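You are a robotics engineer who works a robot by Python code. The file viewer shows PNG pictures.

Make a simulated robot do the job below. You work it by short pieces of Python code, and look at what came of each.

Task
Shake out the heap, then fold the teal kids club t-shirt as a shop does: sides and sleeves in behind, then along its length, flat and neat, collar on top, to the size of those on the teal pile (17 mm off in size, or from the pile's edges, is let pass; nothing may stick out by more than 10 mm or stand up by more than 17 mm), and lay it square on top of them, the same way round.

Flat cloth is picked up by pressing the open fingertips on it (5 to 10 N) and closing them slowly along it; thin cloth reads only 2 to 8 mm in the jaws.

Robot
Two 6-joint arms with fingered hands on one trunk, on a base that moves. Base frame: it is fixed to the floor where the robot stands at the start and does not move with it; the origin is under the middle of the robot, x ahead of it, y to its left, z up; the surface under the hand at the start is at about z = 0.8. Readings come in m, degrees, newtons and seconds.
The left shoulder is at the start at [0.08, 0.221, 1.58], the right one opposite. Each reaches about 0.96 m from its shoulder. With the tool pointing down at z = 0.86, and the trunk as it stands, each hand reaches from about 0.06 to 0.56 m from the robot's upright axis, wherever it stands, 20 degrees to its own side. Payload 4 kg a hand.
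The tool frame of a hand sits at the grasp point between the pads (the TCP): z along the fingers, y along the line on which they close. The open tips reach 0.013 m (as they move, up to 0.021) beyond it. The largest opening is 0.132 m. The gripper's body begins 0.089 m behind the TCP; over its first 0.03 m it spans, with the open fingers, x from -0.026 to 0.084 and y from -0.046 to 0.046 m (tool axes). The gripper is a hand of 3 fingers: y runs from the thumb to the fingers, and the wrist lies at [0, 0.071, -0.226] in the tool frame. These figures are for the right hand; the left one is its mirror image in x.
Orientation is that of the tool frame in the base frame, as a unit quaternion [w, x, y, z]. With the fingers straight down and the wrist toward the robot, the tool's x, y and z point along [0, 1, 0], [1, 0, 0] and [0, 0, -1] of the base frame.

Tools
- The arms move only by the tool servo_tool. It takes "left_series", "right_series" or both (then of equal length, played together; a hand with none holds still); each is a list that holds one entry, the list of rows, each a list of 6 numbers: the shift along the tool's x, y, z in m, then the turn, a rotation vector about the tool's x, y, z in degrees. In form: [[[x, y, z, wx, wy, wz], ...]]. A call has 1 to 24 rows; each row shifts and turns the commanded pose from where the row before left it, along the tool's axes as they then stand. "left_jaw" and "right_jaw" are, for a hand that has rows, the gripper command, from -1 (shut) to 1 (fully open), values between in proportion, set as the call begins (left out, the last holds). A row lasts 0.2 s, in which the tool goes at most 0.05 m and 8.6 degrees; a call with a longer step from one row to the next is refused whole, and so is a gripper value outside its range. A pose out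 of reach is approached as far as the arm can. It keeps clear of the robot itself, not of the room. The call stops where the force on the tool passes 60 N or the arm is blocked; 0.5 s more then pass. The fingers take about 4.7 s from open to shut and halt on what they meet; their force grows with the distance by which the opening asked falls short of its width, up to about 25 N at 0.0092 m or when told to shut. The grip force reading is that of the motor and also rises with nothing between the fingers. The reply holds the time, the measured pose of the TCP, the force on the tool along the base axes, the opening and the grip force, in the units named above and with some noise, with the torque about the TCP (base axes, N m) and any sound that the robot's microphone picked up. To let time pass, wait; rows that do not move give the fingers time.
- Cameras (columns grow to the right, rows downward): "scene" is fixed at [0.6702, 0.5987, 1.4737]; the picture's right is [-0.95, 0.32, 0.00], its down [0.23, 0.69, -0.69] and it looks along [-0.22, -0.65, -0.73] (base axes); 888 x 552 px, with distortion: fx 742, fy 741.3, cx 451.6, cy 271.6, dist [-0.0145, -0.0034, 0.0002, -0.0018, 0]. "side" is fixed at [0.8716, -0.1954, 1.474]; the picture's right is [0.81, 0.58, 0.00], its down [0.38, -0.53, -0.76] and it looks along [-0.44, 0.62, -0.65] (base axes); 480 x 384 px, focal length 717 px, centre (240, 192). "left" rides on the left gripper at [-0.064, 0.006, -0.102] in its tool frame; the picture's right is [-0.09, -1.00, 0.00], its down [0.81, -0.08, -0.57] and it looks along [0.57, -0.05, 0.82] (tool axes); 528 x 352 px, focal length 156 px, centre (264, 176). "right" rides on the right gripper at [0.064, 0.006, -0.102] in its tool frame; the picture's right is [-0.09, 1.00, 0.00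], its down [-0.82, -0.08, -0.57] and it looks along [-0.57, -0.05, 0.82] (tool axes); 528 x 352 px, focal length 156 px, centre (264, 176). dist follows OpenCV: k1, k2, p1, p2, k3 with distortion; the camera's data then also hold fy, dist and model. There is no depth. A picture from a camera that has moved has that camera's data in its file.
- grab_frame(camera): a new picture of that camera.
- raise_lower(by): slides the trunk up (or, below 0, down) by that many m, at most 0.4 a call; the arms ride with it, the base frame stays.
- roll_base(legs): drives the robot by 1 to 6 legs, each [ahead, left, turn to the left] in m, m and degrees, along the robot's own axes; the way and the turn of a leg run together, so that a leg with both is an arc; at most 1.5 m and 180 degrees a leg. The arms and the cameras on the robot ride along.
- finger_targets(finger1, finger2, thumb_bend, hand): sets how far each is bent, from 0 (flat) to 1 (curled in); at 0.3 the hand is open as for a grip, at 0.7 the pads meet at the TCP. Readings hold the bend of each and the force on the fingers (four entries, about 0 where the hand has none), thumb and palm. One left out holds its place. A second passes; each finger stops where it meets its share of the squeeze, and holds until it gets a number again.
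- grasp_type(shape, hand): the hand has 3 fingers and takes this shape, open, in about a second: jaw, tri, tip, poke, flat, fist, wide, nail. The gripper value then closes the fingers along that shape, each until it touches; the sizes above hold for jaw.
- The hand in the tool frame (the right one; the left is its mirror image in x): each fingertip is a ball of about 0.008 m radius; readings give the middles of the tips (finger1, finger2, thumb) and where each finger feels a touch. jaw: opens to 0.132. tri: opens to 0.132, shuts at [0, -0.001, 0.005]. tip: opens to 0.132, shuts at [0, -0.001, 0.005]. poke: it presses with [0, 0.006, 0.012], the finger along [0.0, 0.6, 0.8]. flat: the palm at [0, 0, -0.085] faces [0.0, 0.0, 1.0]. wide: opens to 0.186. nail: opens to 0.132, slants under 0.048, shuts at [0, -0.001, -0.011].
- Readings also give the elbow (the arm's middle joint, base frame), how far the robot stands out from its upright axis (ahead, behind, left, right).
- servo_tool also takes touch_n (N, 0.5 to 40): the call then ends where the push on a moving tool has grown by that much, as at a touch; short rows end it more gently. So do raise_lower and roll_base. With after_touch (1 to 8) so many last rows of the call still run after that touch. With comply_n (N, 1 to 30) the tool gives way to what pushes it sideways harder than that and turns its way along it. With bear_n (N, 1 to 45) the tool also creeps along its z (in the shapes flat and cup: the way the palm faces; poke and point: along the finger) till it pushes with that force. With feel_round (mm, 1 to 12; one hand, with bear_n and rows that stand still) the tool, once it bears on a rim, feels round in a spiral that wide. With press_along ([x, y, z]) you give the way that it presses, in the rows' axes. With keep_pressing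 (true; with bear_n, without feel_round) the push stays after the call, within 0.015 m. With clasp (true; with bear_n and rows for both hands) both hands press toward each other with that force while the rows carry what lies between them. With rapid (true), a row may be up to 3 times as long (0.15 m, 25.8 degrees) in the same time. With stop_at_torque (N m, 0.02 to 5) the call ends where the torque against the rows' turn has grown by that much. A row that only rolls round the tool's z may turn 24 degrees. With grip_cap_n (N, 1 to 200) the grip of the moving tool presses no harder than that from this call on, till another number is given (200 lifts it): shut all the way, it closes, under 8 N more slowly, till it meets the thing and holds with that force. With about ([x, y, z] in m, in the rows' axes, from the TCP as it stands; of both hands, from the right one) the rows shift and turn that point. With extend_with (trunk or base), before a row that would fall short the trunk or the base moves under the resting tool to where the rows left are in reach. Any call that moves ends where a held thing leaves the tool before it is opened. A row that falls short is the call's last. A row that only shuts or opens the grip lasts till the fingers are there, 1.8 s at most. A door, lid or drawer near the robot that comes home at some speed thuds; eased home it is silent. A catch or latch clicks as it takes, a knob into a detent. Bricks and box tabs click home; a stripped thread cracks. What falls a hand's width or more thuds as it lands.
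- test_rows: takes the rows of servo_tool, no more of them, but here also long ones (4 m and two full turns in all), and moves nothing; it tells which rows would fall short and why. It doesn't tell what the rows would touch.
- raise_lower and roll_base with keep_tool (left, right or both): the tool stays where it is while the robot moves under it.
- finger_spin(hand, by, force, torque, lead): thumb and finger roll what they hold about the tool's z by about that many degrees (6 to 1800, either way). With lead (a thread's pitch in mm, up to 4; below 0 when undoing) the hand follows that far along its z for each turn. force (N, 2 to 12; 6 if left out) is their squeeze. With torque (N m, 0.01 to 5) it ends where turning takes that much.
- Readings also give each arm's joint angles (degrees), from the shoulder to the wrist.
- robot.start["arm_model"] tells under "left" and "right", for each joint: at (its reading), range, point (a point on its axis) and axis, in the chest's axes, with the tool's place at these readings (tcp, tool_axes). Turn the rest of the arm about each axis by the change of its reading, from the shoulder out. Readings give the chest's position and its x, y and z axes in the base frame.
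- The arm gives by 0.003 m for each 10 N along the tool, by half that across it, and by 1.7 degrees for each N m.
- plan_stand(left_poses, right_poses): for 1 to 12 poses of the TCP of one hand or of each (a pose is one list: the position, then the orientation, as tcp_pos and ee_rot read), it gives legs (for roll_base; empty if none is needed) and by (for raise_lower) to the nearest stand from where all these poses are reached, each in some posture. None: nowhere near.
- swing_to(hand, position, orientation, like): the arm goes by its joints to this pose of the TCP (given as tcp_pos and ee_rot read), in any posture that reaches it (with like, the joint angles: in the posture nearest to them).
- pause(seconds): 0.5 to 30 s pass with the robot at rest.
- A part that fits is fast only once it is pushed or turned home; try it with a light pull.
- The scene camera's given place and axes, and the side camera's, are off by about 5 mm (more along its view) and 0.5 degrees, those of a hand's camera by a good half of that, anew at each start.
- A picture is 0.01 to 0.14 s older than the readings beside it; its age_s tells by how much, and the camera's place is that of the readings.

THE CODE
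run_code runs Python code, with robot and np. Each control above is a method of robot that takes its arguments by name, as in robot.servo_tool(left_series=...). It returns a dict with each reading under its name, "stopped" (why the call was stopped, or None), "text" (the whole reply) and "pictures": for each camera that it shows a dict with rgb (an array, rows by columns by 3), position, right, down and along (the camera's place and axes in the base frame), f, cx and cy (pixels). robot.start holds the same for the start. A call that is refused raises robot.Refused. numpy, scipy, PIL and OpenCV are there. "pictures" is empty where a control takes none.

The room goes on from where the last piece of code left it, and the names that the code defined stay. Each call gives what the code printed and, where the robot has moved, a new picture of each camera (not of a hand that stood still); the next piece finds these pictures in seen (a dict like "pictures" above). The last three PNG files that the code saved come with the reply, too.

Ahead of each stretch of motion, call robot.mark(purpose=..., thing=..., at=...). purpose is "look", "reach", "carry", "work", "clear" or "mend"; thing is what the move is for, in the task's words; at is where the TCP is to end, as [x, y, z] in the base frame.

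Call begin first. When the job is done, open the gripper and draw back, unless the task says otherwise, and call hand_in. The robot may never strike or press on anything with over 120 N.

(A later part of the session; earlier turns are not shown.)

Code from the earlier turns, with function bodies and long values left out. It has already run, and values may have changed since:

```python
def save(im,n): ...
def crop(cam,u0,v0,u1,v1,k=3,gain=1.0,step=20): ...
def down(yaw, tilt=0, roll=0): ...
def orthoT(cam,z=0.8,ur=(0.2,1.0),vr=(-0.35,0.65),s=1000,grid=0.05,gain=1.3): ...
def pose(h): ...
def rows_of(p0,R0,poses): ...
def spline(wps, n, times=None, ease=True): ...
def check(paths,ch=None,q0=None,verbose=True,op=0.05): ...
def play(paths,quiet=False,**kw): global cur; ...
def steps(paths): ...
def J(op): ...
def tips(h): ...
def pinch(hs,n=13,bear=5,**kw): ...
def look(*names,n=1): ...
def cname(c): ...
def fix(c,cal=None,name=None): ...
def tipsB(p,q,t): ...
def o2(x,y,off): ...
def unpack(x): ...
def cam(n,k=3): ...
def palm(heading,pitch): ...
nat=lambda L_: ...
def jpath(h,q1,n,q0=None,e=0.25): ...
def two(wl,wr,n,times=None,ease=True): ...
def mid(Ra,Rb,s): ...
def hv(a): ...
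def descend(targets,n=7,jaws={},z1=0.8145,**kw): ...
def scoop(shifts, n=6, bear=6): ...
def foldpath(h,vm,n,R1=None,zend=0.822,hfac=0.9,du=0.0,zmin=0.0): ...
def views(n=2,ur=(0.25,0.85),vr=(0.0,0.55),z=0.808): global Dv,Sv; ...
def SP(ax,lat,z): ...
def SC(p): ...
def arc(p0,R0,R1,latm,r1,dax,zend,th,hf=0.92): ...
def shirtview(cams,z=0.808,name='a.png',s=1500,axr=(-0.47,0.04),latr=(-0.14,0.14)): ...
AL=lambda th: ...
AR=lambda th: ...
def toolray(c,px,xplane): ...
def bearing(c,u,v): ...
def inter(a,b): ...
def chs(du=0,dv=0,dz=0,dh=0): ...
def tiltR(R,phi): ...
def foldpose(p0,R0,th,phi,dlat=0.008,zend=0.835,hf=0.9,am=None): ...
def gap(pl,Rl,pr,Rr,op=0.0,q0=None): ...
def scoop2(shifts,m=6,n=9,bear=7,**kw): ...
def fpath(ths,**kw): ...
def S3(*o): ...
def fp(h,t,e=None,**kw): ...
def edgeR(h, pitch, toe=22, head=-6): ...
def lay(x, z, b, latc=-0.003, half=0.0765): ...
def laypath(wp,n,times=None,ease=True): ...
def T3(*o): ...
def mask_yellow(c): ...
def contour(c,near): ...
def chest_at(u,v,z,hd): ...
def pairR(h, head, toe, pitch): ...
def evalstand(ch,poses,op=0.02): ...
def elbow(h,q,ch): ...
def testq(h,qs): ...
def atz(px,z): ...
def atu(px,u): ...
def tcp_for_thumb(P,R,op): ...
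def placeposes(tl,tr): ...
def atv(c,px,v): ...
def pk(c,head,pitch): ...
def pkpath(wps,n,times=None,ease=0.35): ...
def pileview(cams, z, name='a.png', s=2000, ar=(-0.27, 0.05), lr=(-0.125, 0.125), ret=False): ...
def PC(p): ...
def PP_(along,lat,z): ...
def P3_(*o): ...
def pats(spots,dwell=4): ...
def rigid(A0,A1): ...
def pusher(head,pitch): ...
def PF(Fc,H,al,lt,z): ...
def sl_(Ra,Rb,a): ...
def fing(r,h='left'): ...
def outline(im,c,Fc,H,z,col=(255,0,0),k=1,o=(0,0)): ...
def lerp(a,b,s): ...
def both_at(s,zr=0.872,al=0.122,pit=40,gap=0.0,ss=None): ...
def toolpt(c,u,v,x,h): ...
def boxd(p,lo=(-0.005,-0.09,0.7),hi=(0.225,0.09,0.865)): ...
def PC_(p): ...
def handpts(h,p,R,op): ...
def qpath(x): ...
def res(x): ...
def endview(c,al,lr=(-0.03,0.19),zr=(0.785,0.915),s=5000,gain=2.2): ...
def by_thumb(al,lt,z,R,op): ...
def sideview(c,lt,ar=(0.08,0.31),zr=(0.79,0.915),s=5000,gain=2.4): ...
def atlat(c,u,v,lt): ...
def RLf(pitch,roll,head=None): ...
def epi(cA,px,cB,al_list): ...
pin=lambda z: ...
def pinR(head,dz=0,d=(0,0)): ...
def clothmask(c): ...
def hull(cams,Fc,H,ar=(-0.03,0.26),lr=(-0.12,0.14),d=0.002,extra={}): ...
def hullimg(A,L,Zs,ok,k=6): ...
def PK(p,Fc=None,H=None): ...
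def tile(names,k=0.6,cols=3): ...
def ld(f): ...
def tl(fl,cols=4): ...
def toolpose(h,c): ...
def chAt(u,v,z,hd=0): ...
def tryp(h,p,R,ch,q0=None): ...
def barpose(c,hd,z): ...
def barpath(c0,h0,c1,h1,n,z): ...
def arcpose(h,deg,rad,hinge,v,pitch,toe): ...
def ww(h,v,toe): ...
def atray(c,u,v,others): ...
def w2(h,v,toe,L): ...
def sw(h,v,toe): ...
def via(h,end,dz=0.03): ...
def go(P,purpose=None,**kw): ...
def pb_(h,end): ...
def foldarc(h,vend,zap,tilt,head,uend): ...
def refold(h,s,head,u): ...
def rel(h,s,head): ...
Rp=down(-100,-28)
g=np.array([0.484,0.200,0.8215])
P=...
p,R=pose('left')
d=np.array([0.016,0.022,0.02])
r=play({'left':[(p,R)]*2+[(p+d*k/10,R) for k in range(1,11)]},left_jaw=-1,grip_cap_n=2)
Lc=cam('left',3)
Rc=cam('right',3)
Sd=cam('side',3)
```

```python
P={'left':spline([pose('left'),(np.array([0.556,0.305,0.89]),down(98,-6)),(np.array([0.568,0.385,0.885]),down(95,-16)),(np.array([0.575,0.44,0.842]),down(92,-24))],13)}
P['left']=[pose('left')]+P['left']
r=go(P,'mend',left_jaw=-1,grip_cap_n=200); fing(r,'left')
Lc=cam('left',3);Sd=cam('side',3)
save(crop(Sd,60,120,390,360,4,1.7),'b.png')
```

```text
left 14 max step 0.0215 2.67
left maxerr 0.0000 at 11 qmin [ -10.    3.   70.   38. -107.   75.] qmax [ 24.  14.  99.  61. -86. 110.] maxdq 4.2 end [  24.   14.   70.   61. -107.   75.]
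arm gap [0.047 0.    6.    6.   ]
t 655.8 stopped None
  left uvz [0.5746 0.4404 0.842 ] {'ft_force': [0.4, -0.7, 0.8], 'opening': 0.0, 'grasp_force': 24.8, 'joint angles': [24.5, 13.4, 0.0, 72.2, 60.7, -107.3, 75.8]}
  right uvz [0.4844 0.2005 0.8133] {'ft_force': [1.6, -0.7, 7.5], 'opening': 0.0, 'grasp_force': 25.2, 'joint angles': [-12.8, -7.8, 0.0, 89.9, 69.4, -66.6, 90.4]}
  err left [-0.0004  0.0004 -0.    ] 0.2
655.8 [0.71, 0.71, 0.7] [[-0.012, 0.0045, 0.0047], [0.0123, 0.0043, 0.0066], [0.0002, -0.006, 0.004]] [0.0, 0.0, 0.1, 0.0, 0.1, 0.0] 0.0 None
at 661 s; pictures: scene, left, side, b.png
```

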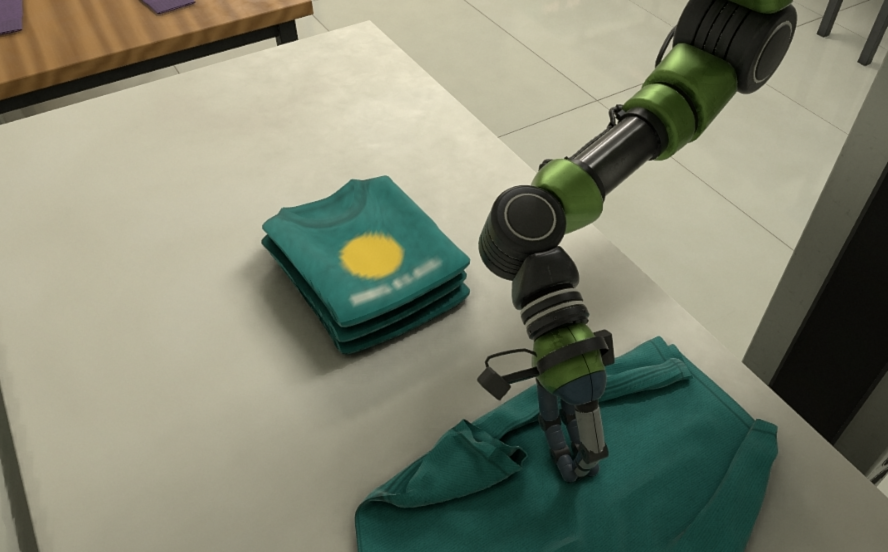

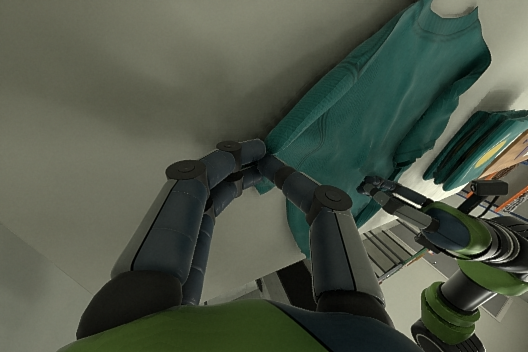

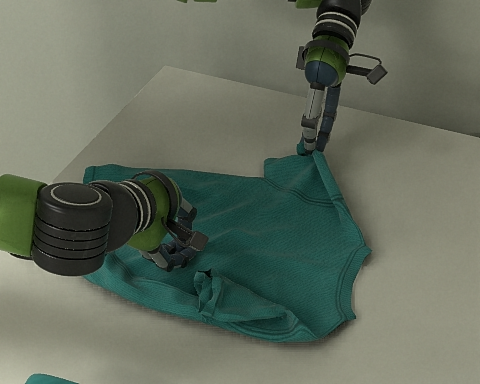

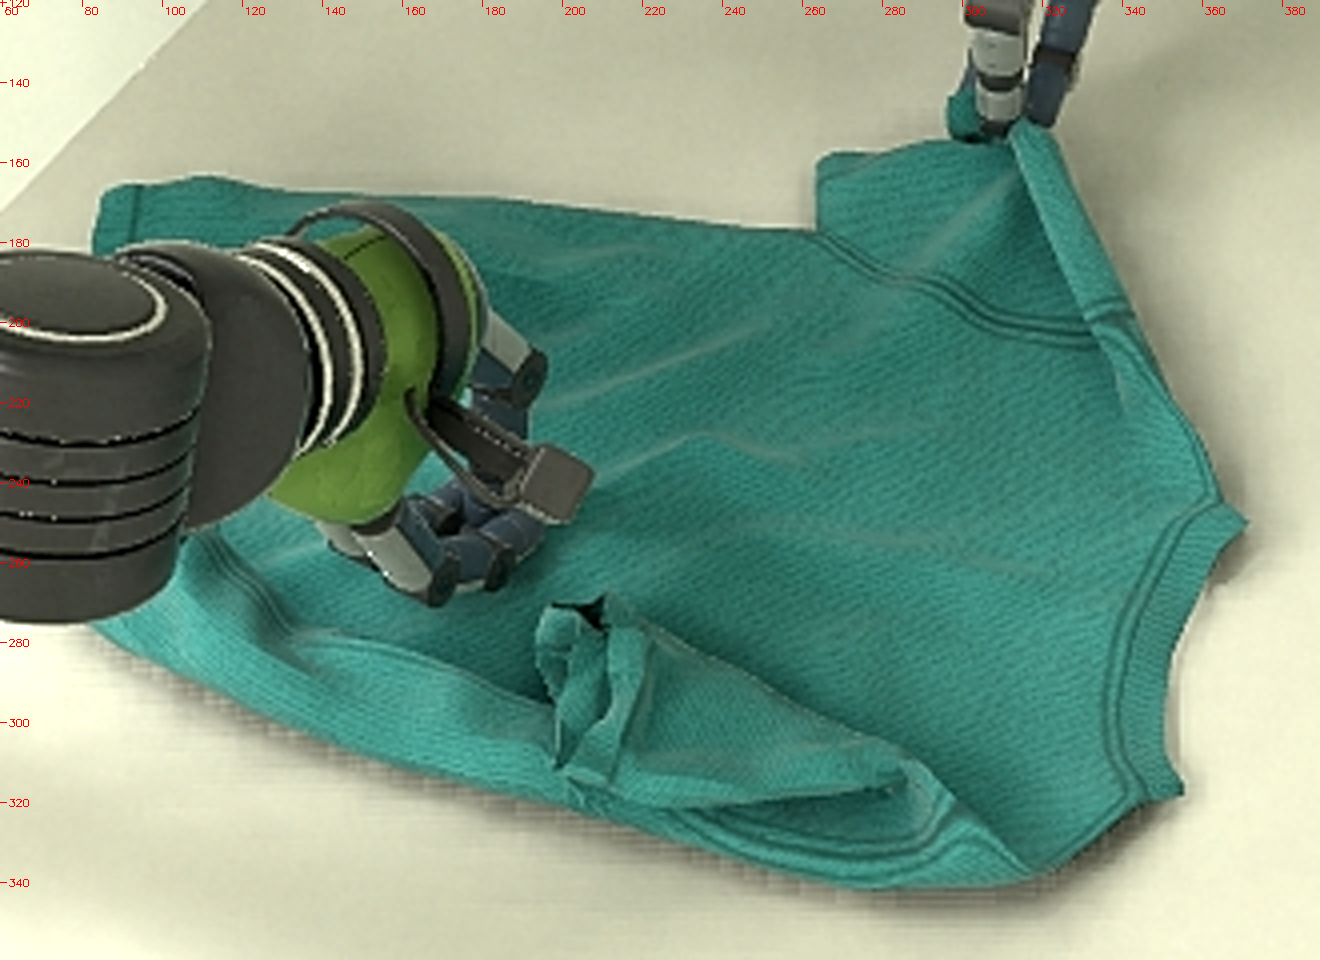

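```python
cs=cam('scene',4); cd=cam('side',4); cl=cam('left',3); cr=cam('right',3)
save(crop(cs,150,100,750,500,2,1.3,50),'a.png')
save(crop(cd,0,0,480,384,2,1.3,40),'b.png')
save(np.hstack([orthoT(cs,0.805,(0.22,0.80),(-0.02,0.52),1200),orthoT(cd,0.805,(0.22,0.80),(-0.02,0.52),1200)]),'c.png')
print(pose('left')[0],pose('right')[0])
```

```text
[0.57464724 0.44040903 0.842     ] [0.48440218 0.20046104 0.8133    ]
at 677 s; pictures: a.png, b.png, c.png
```

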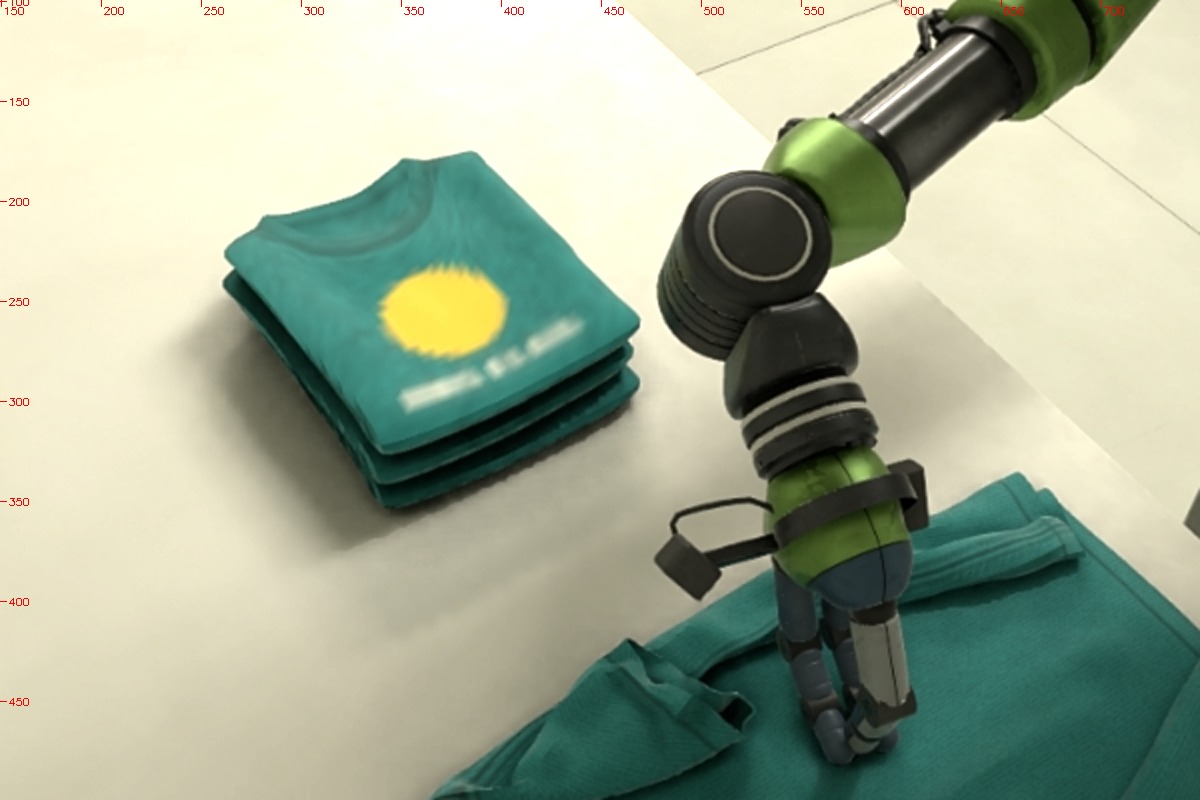

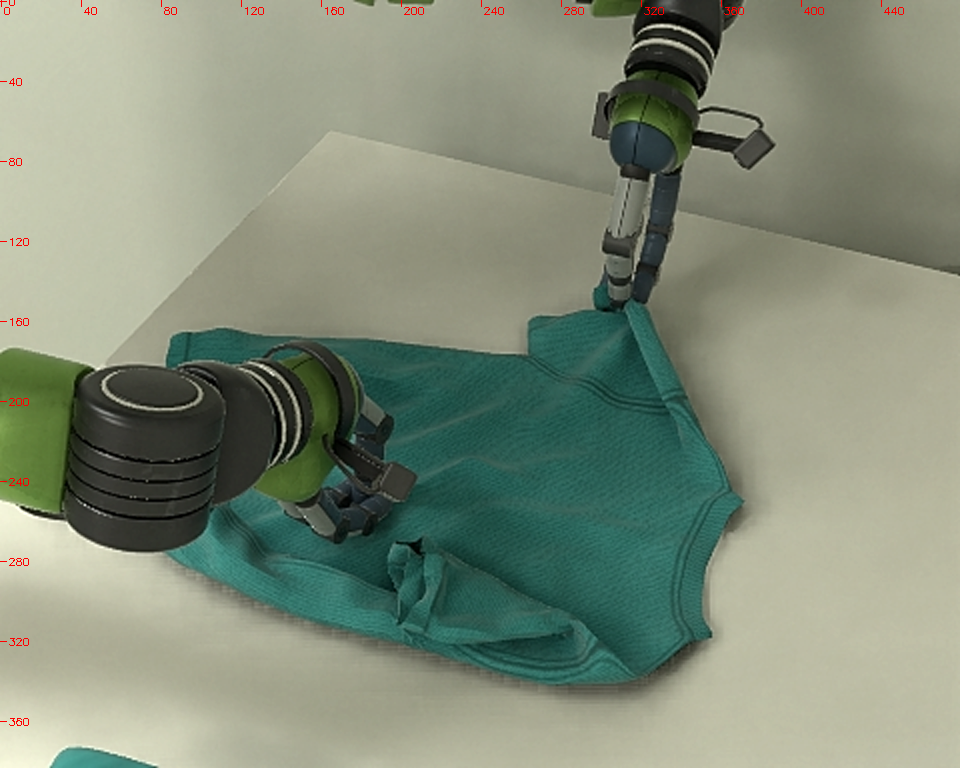

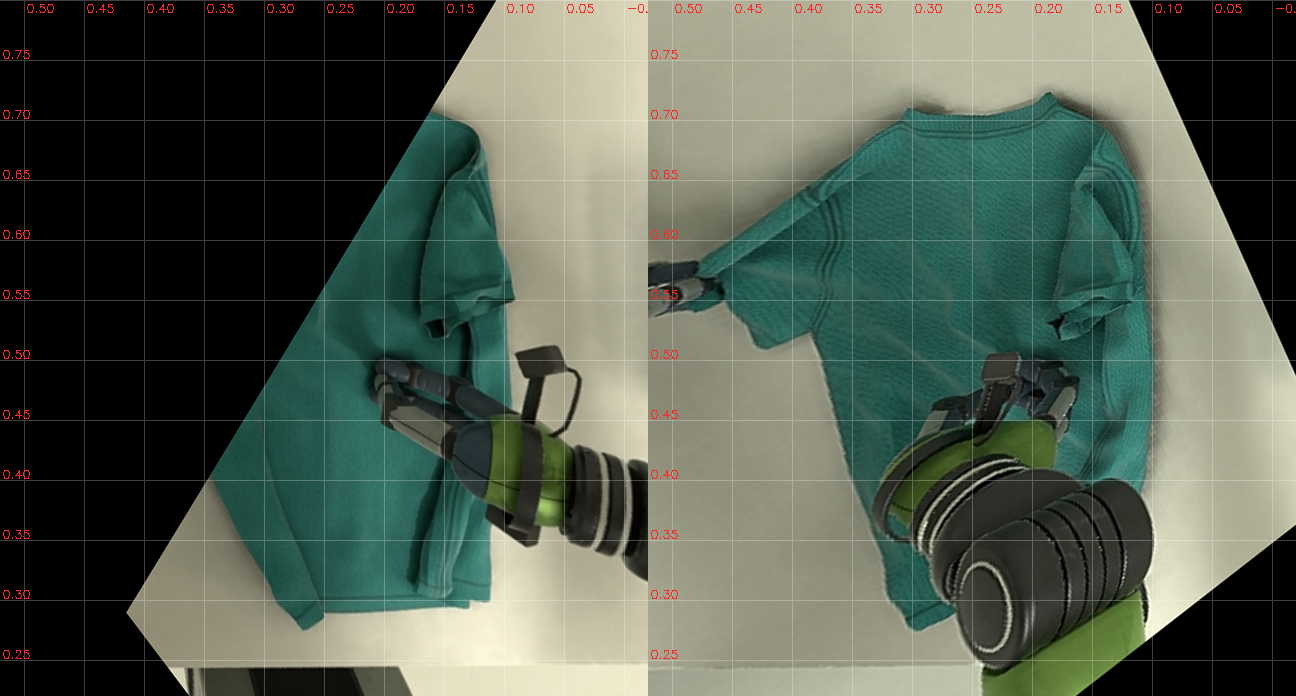

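```python
save(crop(cs,350,390,570,552,5,1.7,20),'a.png')
save(crop(cd,160,240,370,360,5,1.5,20),'b.png')
save(crop(cr,0,0,528,352,2,1.5,40),'c.png')
```

```text
at 677 s; pictures: a.png, b.png, c.png
```

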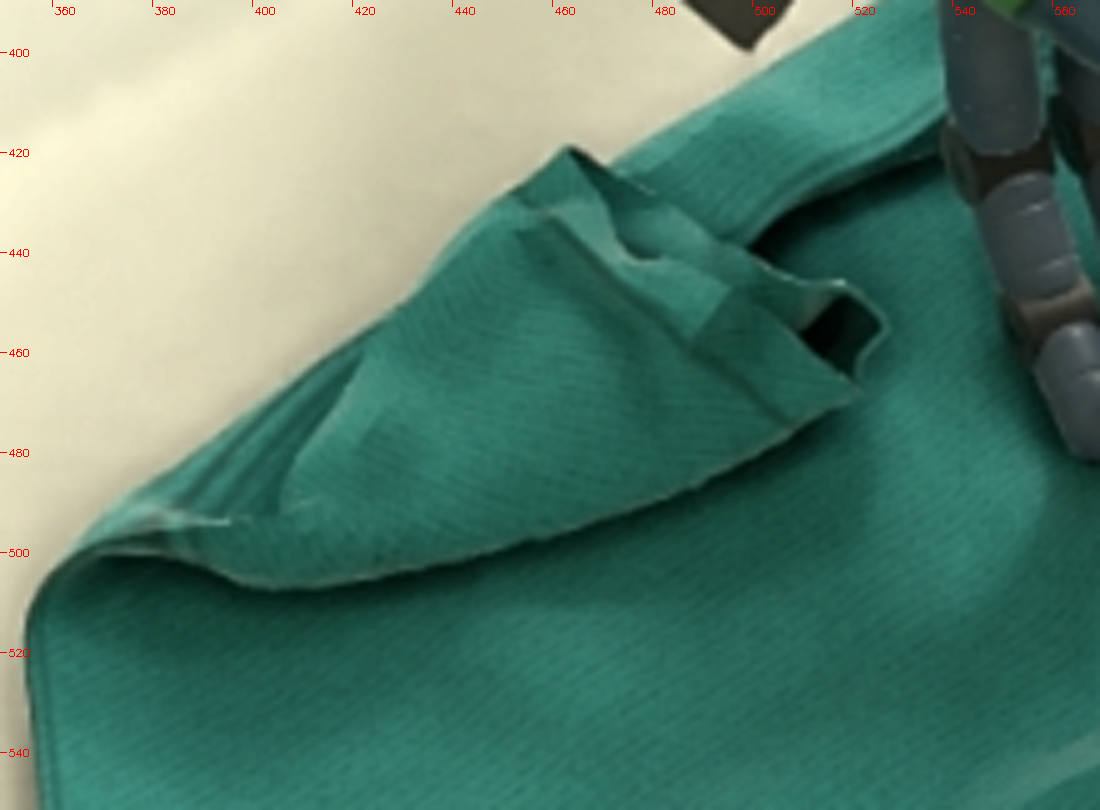

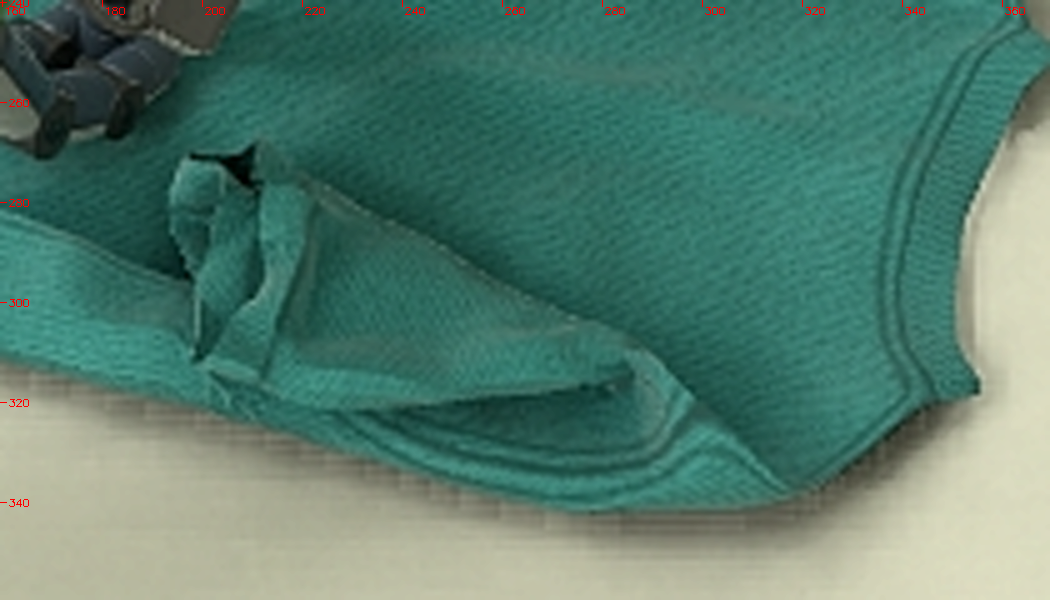

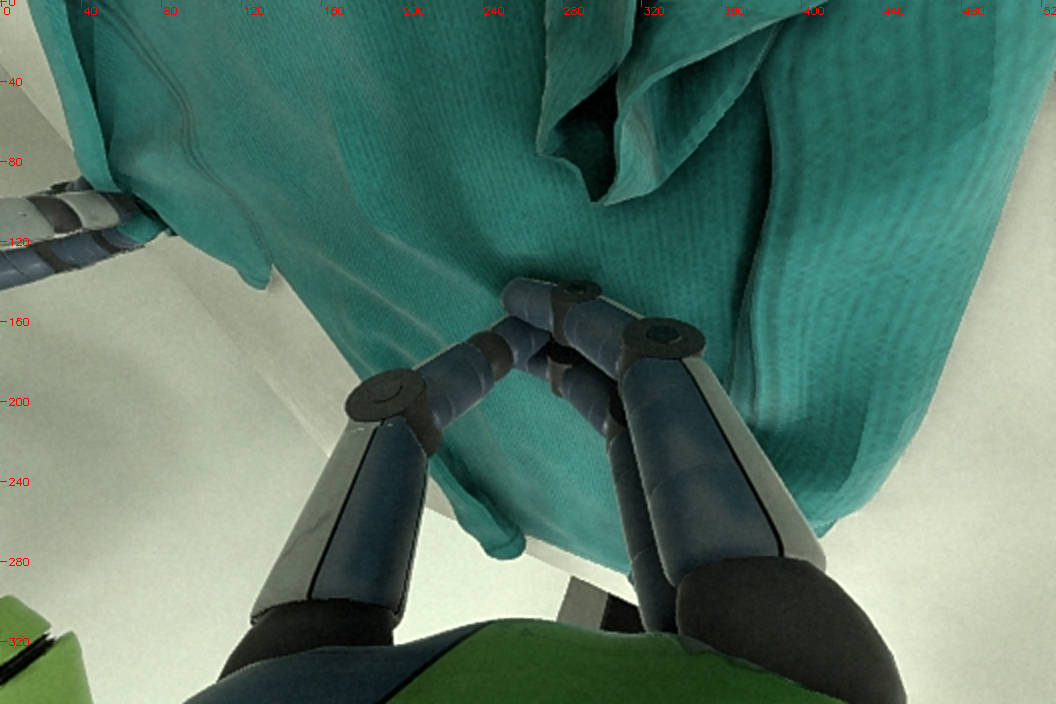

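```python
print(T3((cs,521.5,468),(cd,211,268),(cr,270,76)))
print(T3((cs,526.5,455),(cd,197,271),(cr,296,101)))
print(T3((cs,518,446),(cd,194,282),(cr,328,96)))
print(T3((cs,464,419),(cd,199,311)))
print(T3((cs,404,506),(cd,284,308)))
print(T3((cs,382,500),(cd,297,319)))
print(T3((cs,355,515),(cd,317,338)))
print(T3((cs,500,438),(cr,385,55)))
```

```text
(array([0.537 , 0.1759, 0.8197]), [0.6, 0.6, 0.9])
(array([0.5234, 0.1657, 0.8178]), [0.2, 0.3, 1.1])
(array([0.5238, 0.1516, 0.8133]), [0.6, 1.7, 3.5])
(array([0.5573, 0.1033, 0.8263]), [0.2, 0.2])
(array([0.6489, 0.1516, 0.8211]), [4.8, 3.7])
(array([0.6671, 0.1386, 0.8263]), [2.1, 1.7])
(array([0.694 , 0.1327, 0.8129]), [1.4, 1.2])
(array([0.5317, 0.1309, 0.807 ]), [0.6, 2.1])
at 677 s; pictures: none, as the robot has not moved
```

```python
Rp=down(-45,15)
p0,R0=pose('right')
P={'right':spline([(p0,R0),(p0+[0,0,0.025],R0),(np.array([0.515,0.185,0.875]),down(-72,-6)),(np.array([0.542,0.166,0.858]),Rp)],12,times=[0,2,6.5,11])}
steps(P); Q=check(P)
# end pose of the lay
for yaw,tilt in [(-90,15),(-90,25),(-80,30),(-75,35)]:
    check({'right':[(np.array([0.595,0.265,0.83]),down(yaw,tilt))]},q0={'right':Q['right'][-1]})
print(robot.test_rows(right_series=[rows_of(p0,R0,P['right'])])['text'])
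```

```text
right 12 max step 0.0155 9.61
right maxerr 0.0000 at 7 qmin [ -26.   -8.   87.   24. -106.   75.] qmax [-13.  11.  96.  69. -67.  99.] maxdq 7.9 end [ -26.   11.   87.   24. -106.   75.]
arm gap [ 0.173 11.     6.     4.   ]
right maxerr 0.0000 at 0 qmin [-33.  27.  60.  22. -74. 119.] qmax [-33.  27.  60.  22. -74. 119.] maxdq 43.2 end [-33.  27.  60.  22. -74. 119.]
arm gap [0.073 0.    6.    6.   ]
right maxerr 0.0000 at 0 qmin [-36.  32.  52.  13. -75. 123.] qmax [-36.  32.  52.  13. -75. 123.] maxdq 48.0 end [-36.  32.  52.  13. -75. 123.]
arm gap [0.058 0.    6.    6.   ]
right maxerr 0.0000 at 0 qmin [-39.  33.  49.   9. -77. 116.] qmax [-39.  33.  49.   9. -77. 116.] maxdq 40.9 end [-39.  33.  49.   9. -77. 116.]
arm gap [0.049 0.    6.    3.   ]
right maxerr 0.0000 at 0 qmin [-41.  34.  45.   5. -78. 114.] qmax [-41.  34.  45.   5. -78. 114.] maxdq 41.8 end [-41.  34.  45.   5. -78. 114.]
arm gap [0.039 0.    6.    3.   ]
every row is in reach
right fingertips at the last pose, as now bent (base frame): [[0.502, 0.285, 0.852], [0.488, 0.266, 0.851], [0.495, 0.275, 0.854]]
at 682 s; pictures: scene, side
```

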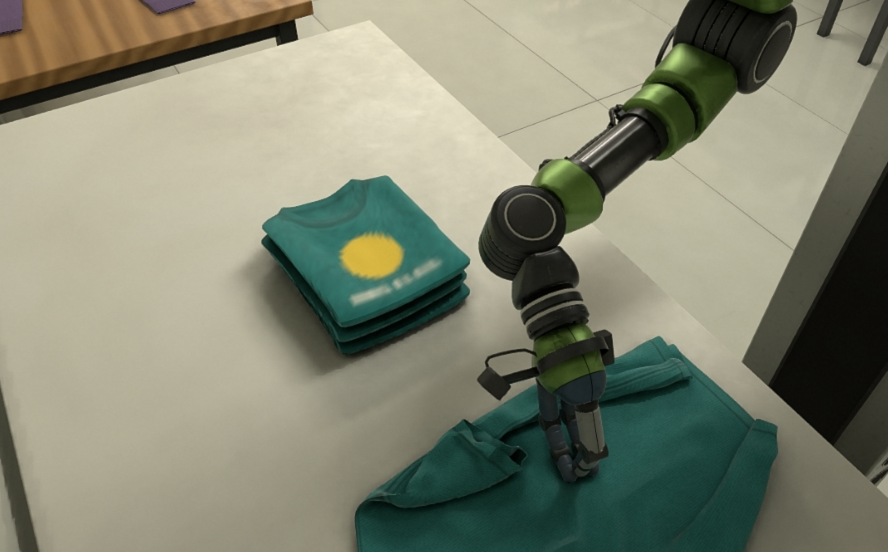

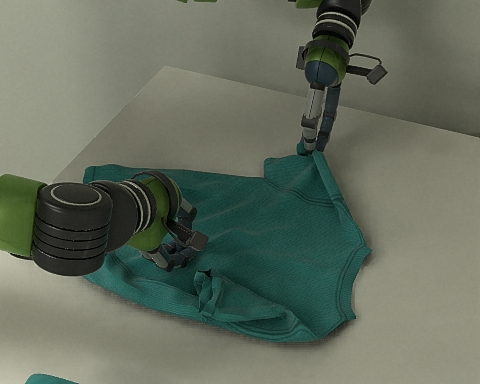

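```python
P={'right':spline([(p0,R0),(p0+[0,0,0.025],R0),(np.array([0.515,0.185,0.875]),down(-72,-6)),(np.array([0.542,0.166,0.858]),Rp)],14,times=[0,1.5,6.5,11.5])}
r=go(P,'mend',right_jaw=J(0.04)); fing(r,'right')
cs=cam('scene',3); cd=cam('side',3); cr=cam('right',3)
save(crop(cs,400,360,620,552,5,1.7,20),'a.png')
save(crop(cd,130,200,340,360,5,1.5,20),'b.png')
save(crop(cr,130,40,400,260,4,1.5,20),'c.png')
```

```text
right 14 max step 0.0123 7.78
right maxerr 0.0000 at 4 qmin [ -26.   -8.   87.   24. -106.   75.] qmax [-13.  11.  96.  69. -67.  99.] maxdq 6.3 end [ -26.   11.   87.   24. -106.   75.]
arm gap [ 0.173 13.     6.     4.   ]
t 689.2 stopped None
  left uvz [0.5749 0.4409 0.8418] {'ft_force': [0.1, -0.4, 0.4], 'opening': 0.0, 'grasp_force': 25.2, 'joint angles': [24.5, 13.3, 0.0, 72.4, 60.7, -107.3, 75.8]}
  right uvz [0.5411 0.1655 0.8555] {'ft_force': [0.4, 0.0, 0.8], 'opening': 0.0392, 'grasp_force': 0.0, 'joint angles': [-25.8, 10.2, 0.0, 88.4, 24.5, -106.0, 75.6]}
  err right [-0.0009 -0.0005 -0.0025] 0.2
689.2 [0.58, 0.58, 0.58] [[0.0116, 0.0282, 0.0054], [-0.0122, 0.0282, 0.0056], [0.0001, -0.0284, 0.0037]] [0.0, 0.0, 0.0, 0.0, 0.0, 0.0] 0.0392 None
at 697 s; pictures: scene, right, side, a.png, b.png, c.png
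```

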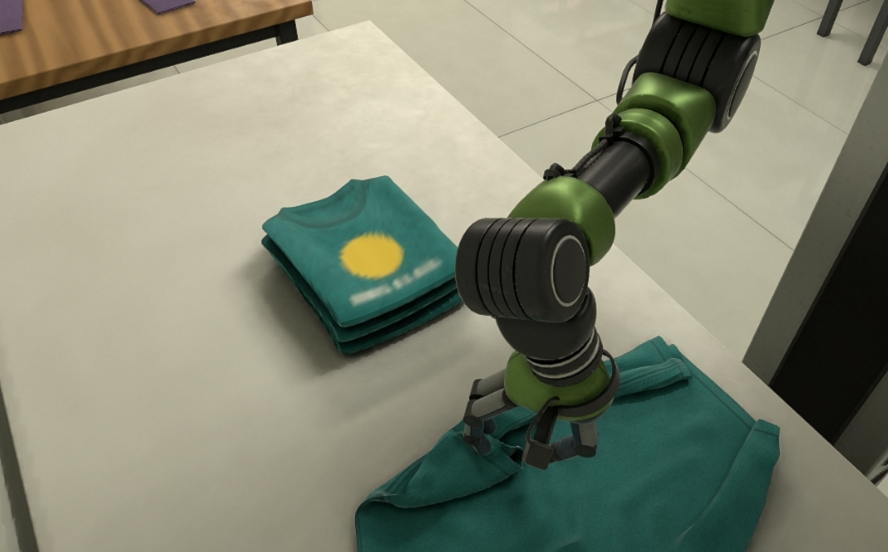

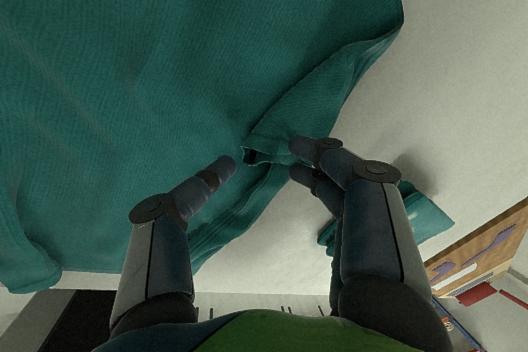

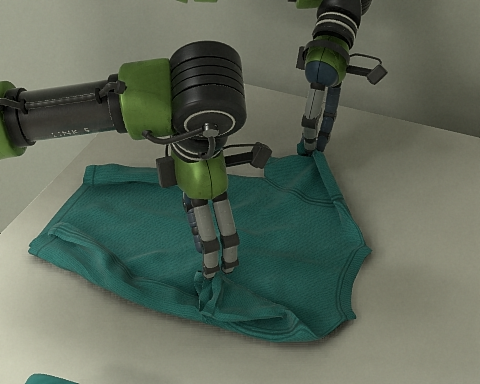

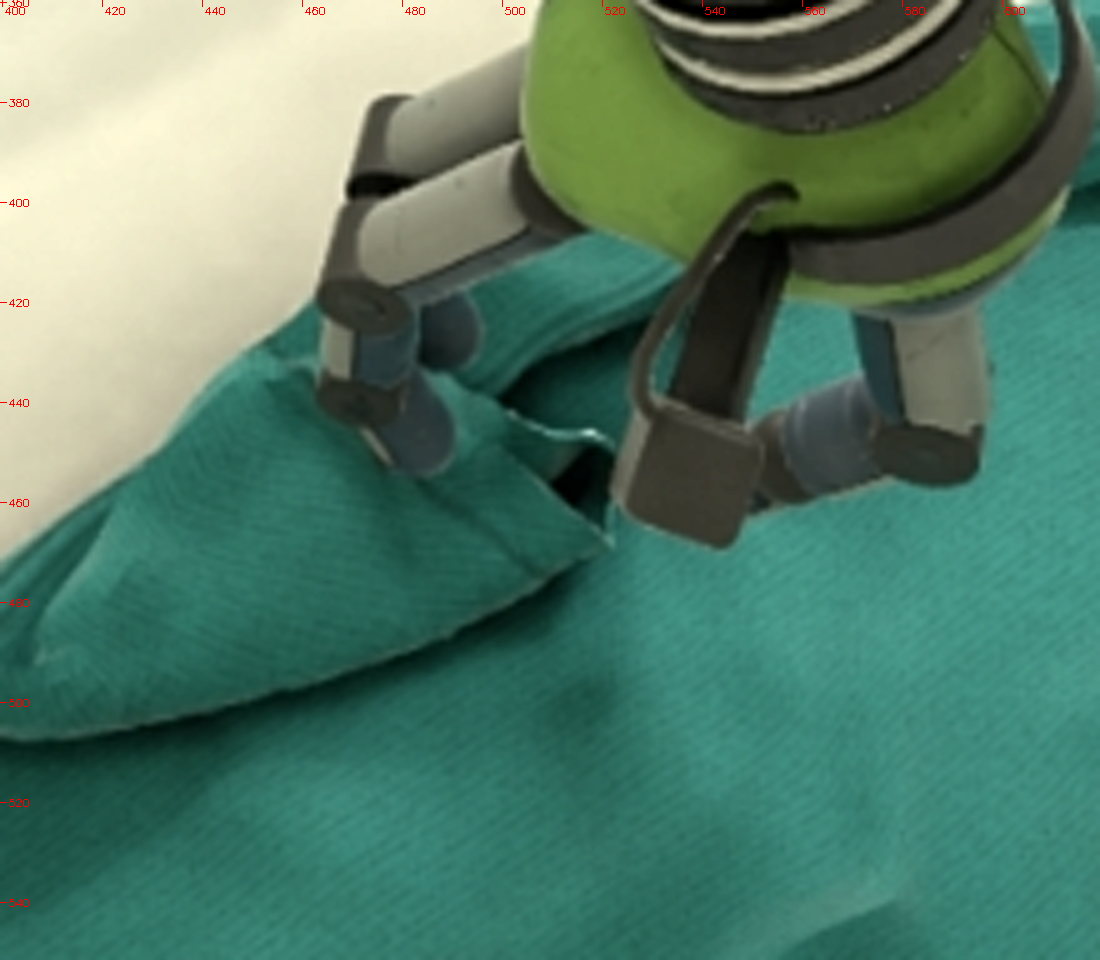

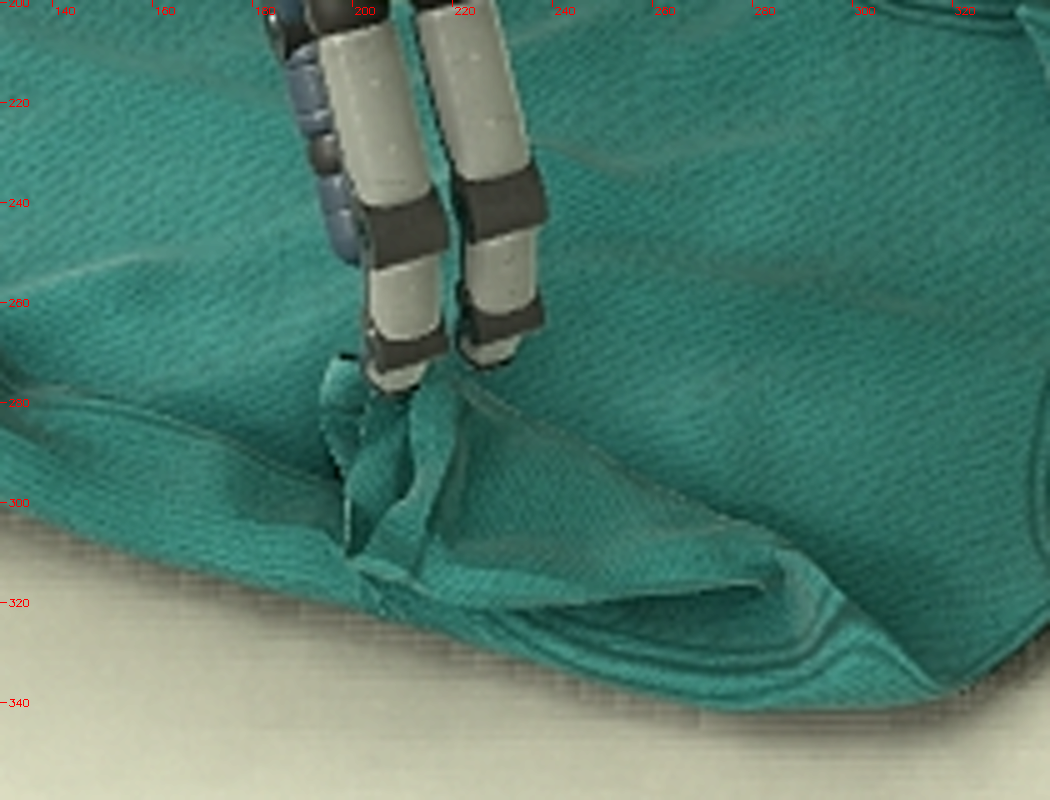

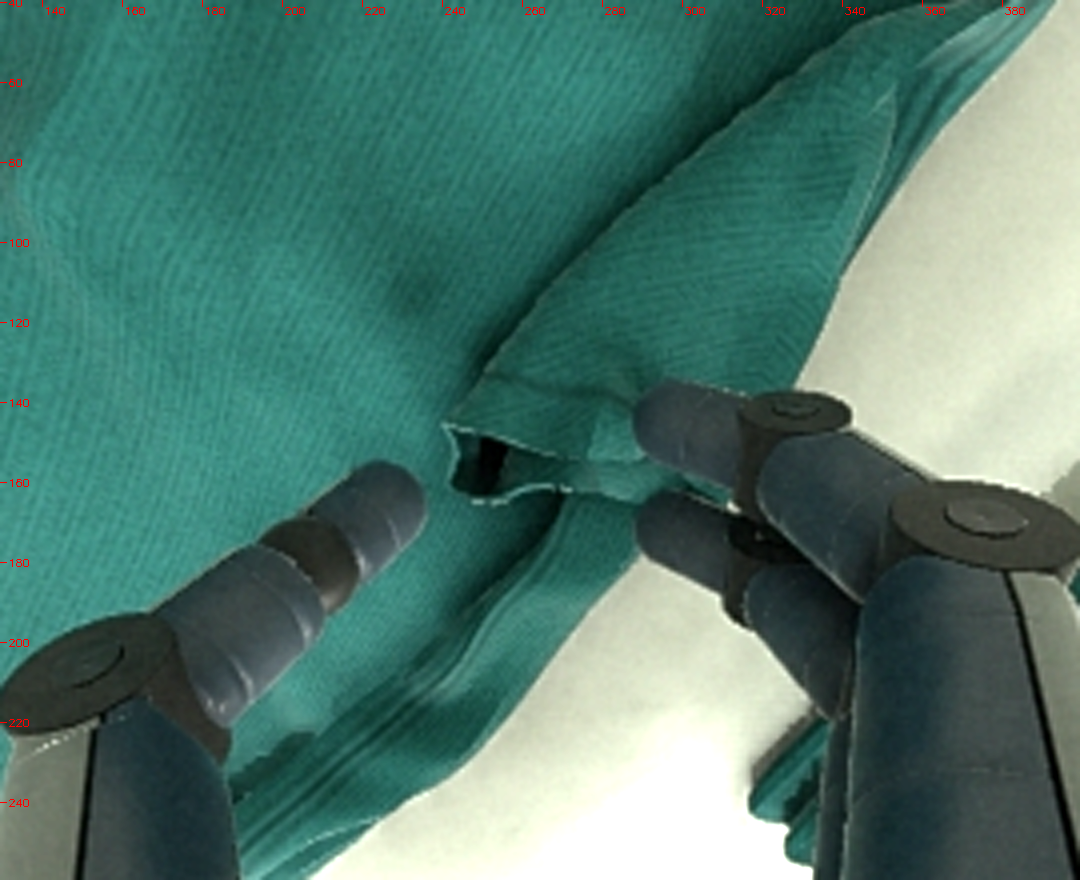

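```python
print(T3((cs,522,468),(cr,240.5,146)))
p0,R0=pose('right')
a=np.array([0.542,0.1655,0.8275]); b=np.array([0.545,0.1625,0.8235])
P={'right':spline([(p0,R0),(a,Rp)],4)}
r=go(P,'mend'); fing(r,'right')
P={'right':[(a+(b-a)*min(1,(i+1)/6),Rp) for i in range(9)]}
r=go(P,None,right_jaw=-1); fing(r,'right')
cs=cam('scene',2); cd=cam('side',2); cr=cam('right',2)
save(crop(cs,400,360,620,552,5,1.7,20),'a.png')
save(crop(cd,130,200,340,360,5,1.5,20),'b.png')
save(crop(cr,130,40,400,260,4,1.5,20),'c.png')
```

```text
(array([0.5341, 0.1727, 0.8134]), [1.0, 1.0])
right 4 max step 0.0086 0.06
right maxerr 0.0000 at 2 qmin [ -26.   11.   82.   24. -105.   73.] qmax [ -26.   11.   86.   24. -102.   75.] maxdq 2.0 end [ -26.   11.   82.   24. -102.   73.]
arm gap [0.164 3.    6.    4.   ]
t 703.7 stopped None
  left uvz [0.5749 0.4408 0.8418] {'ft_force': [0.3, -0.2, 0.5], 'opening': 0.0, 'grasp_force': 25.0, 'joint angles': [24.5, 13.3, 0.0, 72.4, 60.7, -107.3, 75.8]}
  right uvz [0.5425 0.165  0.8274] {'ft_force': [0.6, 0.1, 1.0], 'opening': 0.0392, 'grasp_force': 0.0, 'joint angles': [-25.6, 10.4, 0.0, 83.5, 24.0, -101.7, 73.5]}
  err right [ 0.0005 -0.0005 -0.0001] 0.2
703.7 [0.58, 0.58, 0.58] [[0.0116, 0.0282, 0.0054], [-0.0122, 0.0282, 0.0056], [0.0001, -0.0284, 0.0037]] [0.0, 0.1, 0.0, 0.1, 0.1, 0.0] 0.0392 None
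right 9 max step 0.001 0.2
right maxerr 0.0000 at 0 qmin [ -26.   11.   81.   24. -101.   72.] qmax [ -25.   11.   82.   24. -101.   73.] maxdq 1.2 end [ -25.   11.   81.   24. -101.   72.]
arm gap [0.164 0.    6.    4.   ]
t 707.2 stopped None
  left uvz [0.5749 0.4408 0.8417] {'ft_force': [0.0, -0.5, 0.5], 'opening': 0.0, 'grasp_force': 25.2, 'joint angles': [24.5, 13.3, 0.0, 72.4, 60.7, -107.3, 75.8]}
  right uvz [0.5443 0.1629 0.8238] {'ft_force': [0.1, 0.2, 0.8], 'opening': 0.0, 'grasp_force': 25.4, 'joint angles': [-25.3, 10.6, 0.0, 82.6, 23.8, -101.5, 72.5]}
  err right [-0.0007  0.0004  0.0003] 0.3
707.2 [0.71, 0.71, 0.7] [[0.0126, 0.0039, 0.0061], [-0.0117, 0.0043, 0.0062], [0.0002, -0.0062, 0.0041]] [0.0, 0.0, 0.1, 0.0, 0.0, 0.0] 0.0 None
at 712 s; pictures: scene, right, side, a.png, b.png, c.png
```

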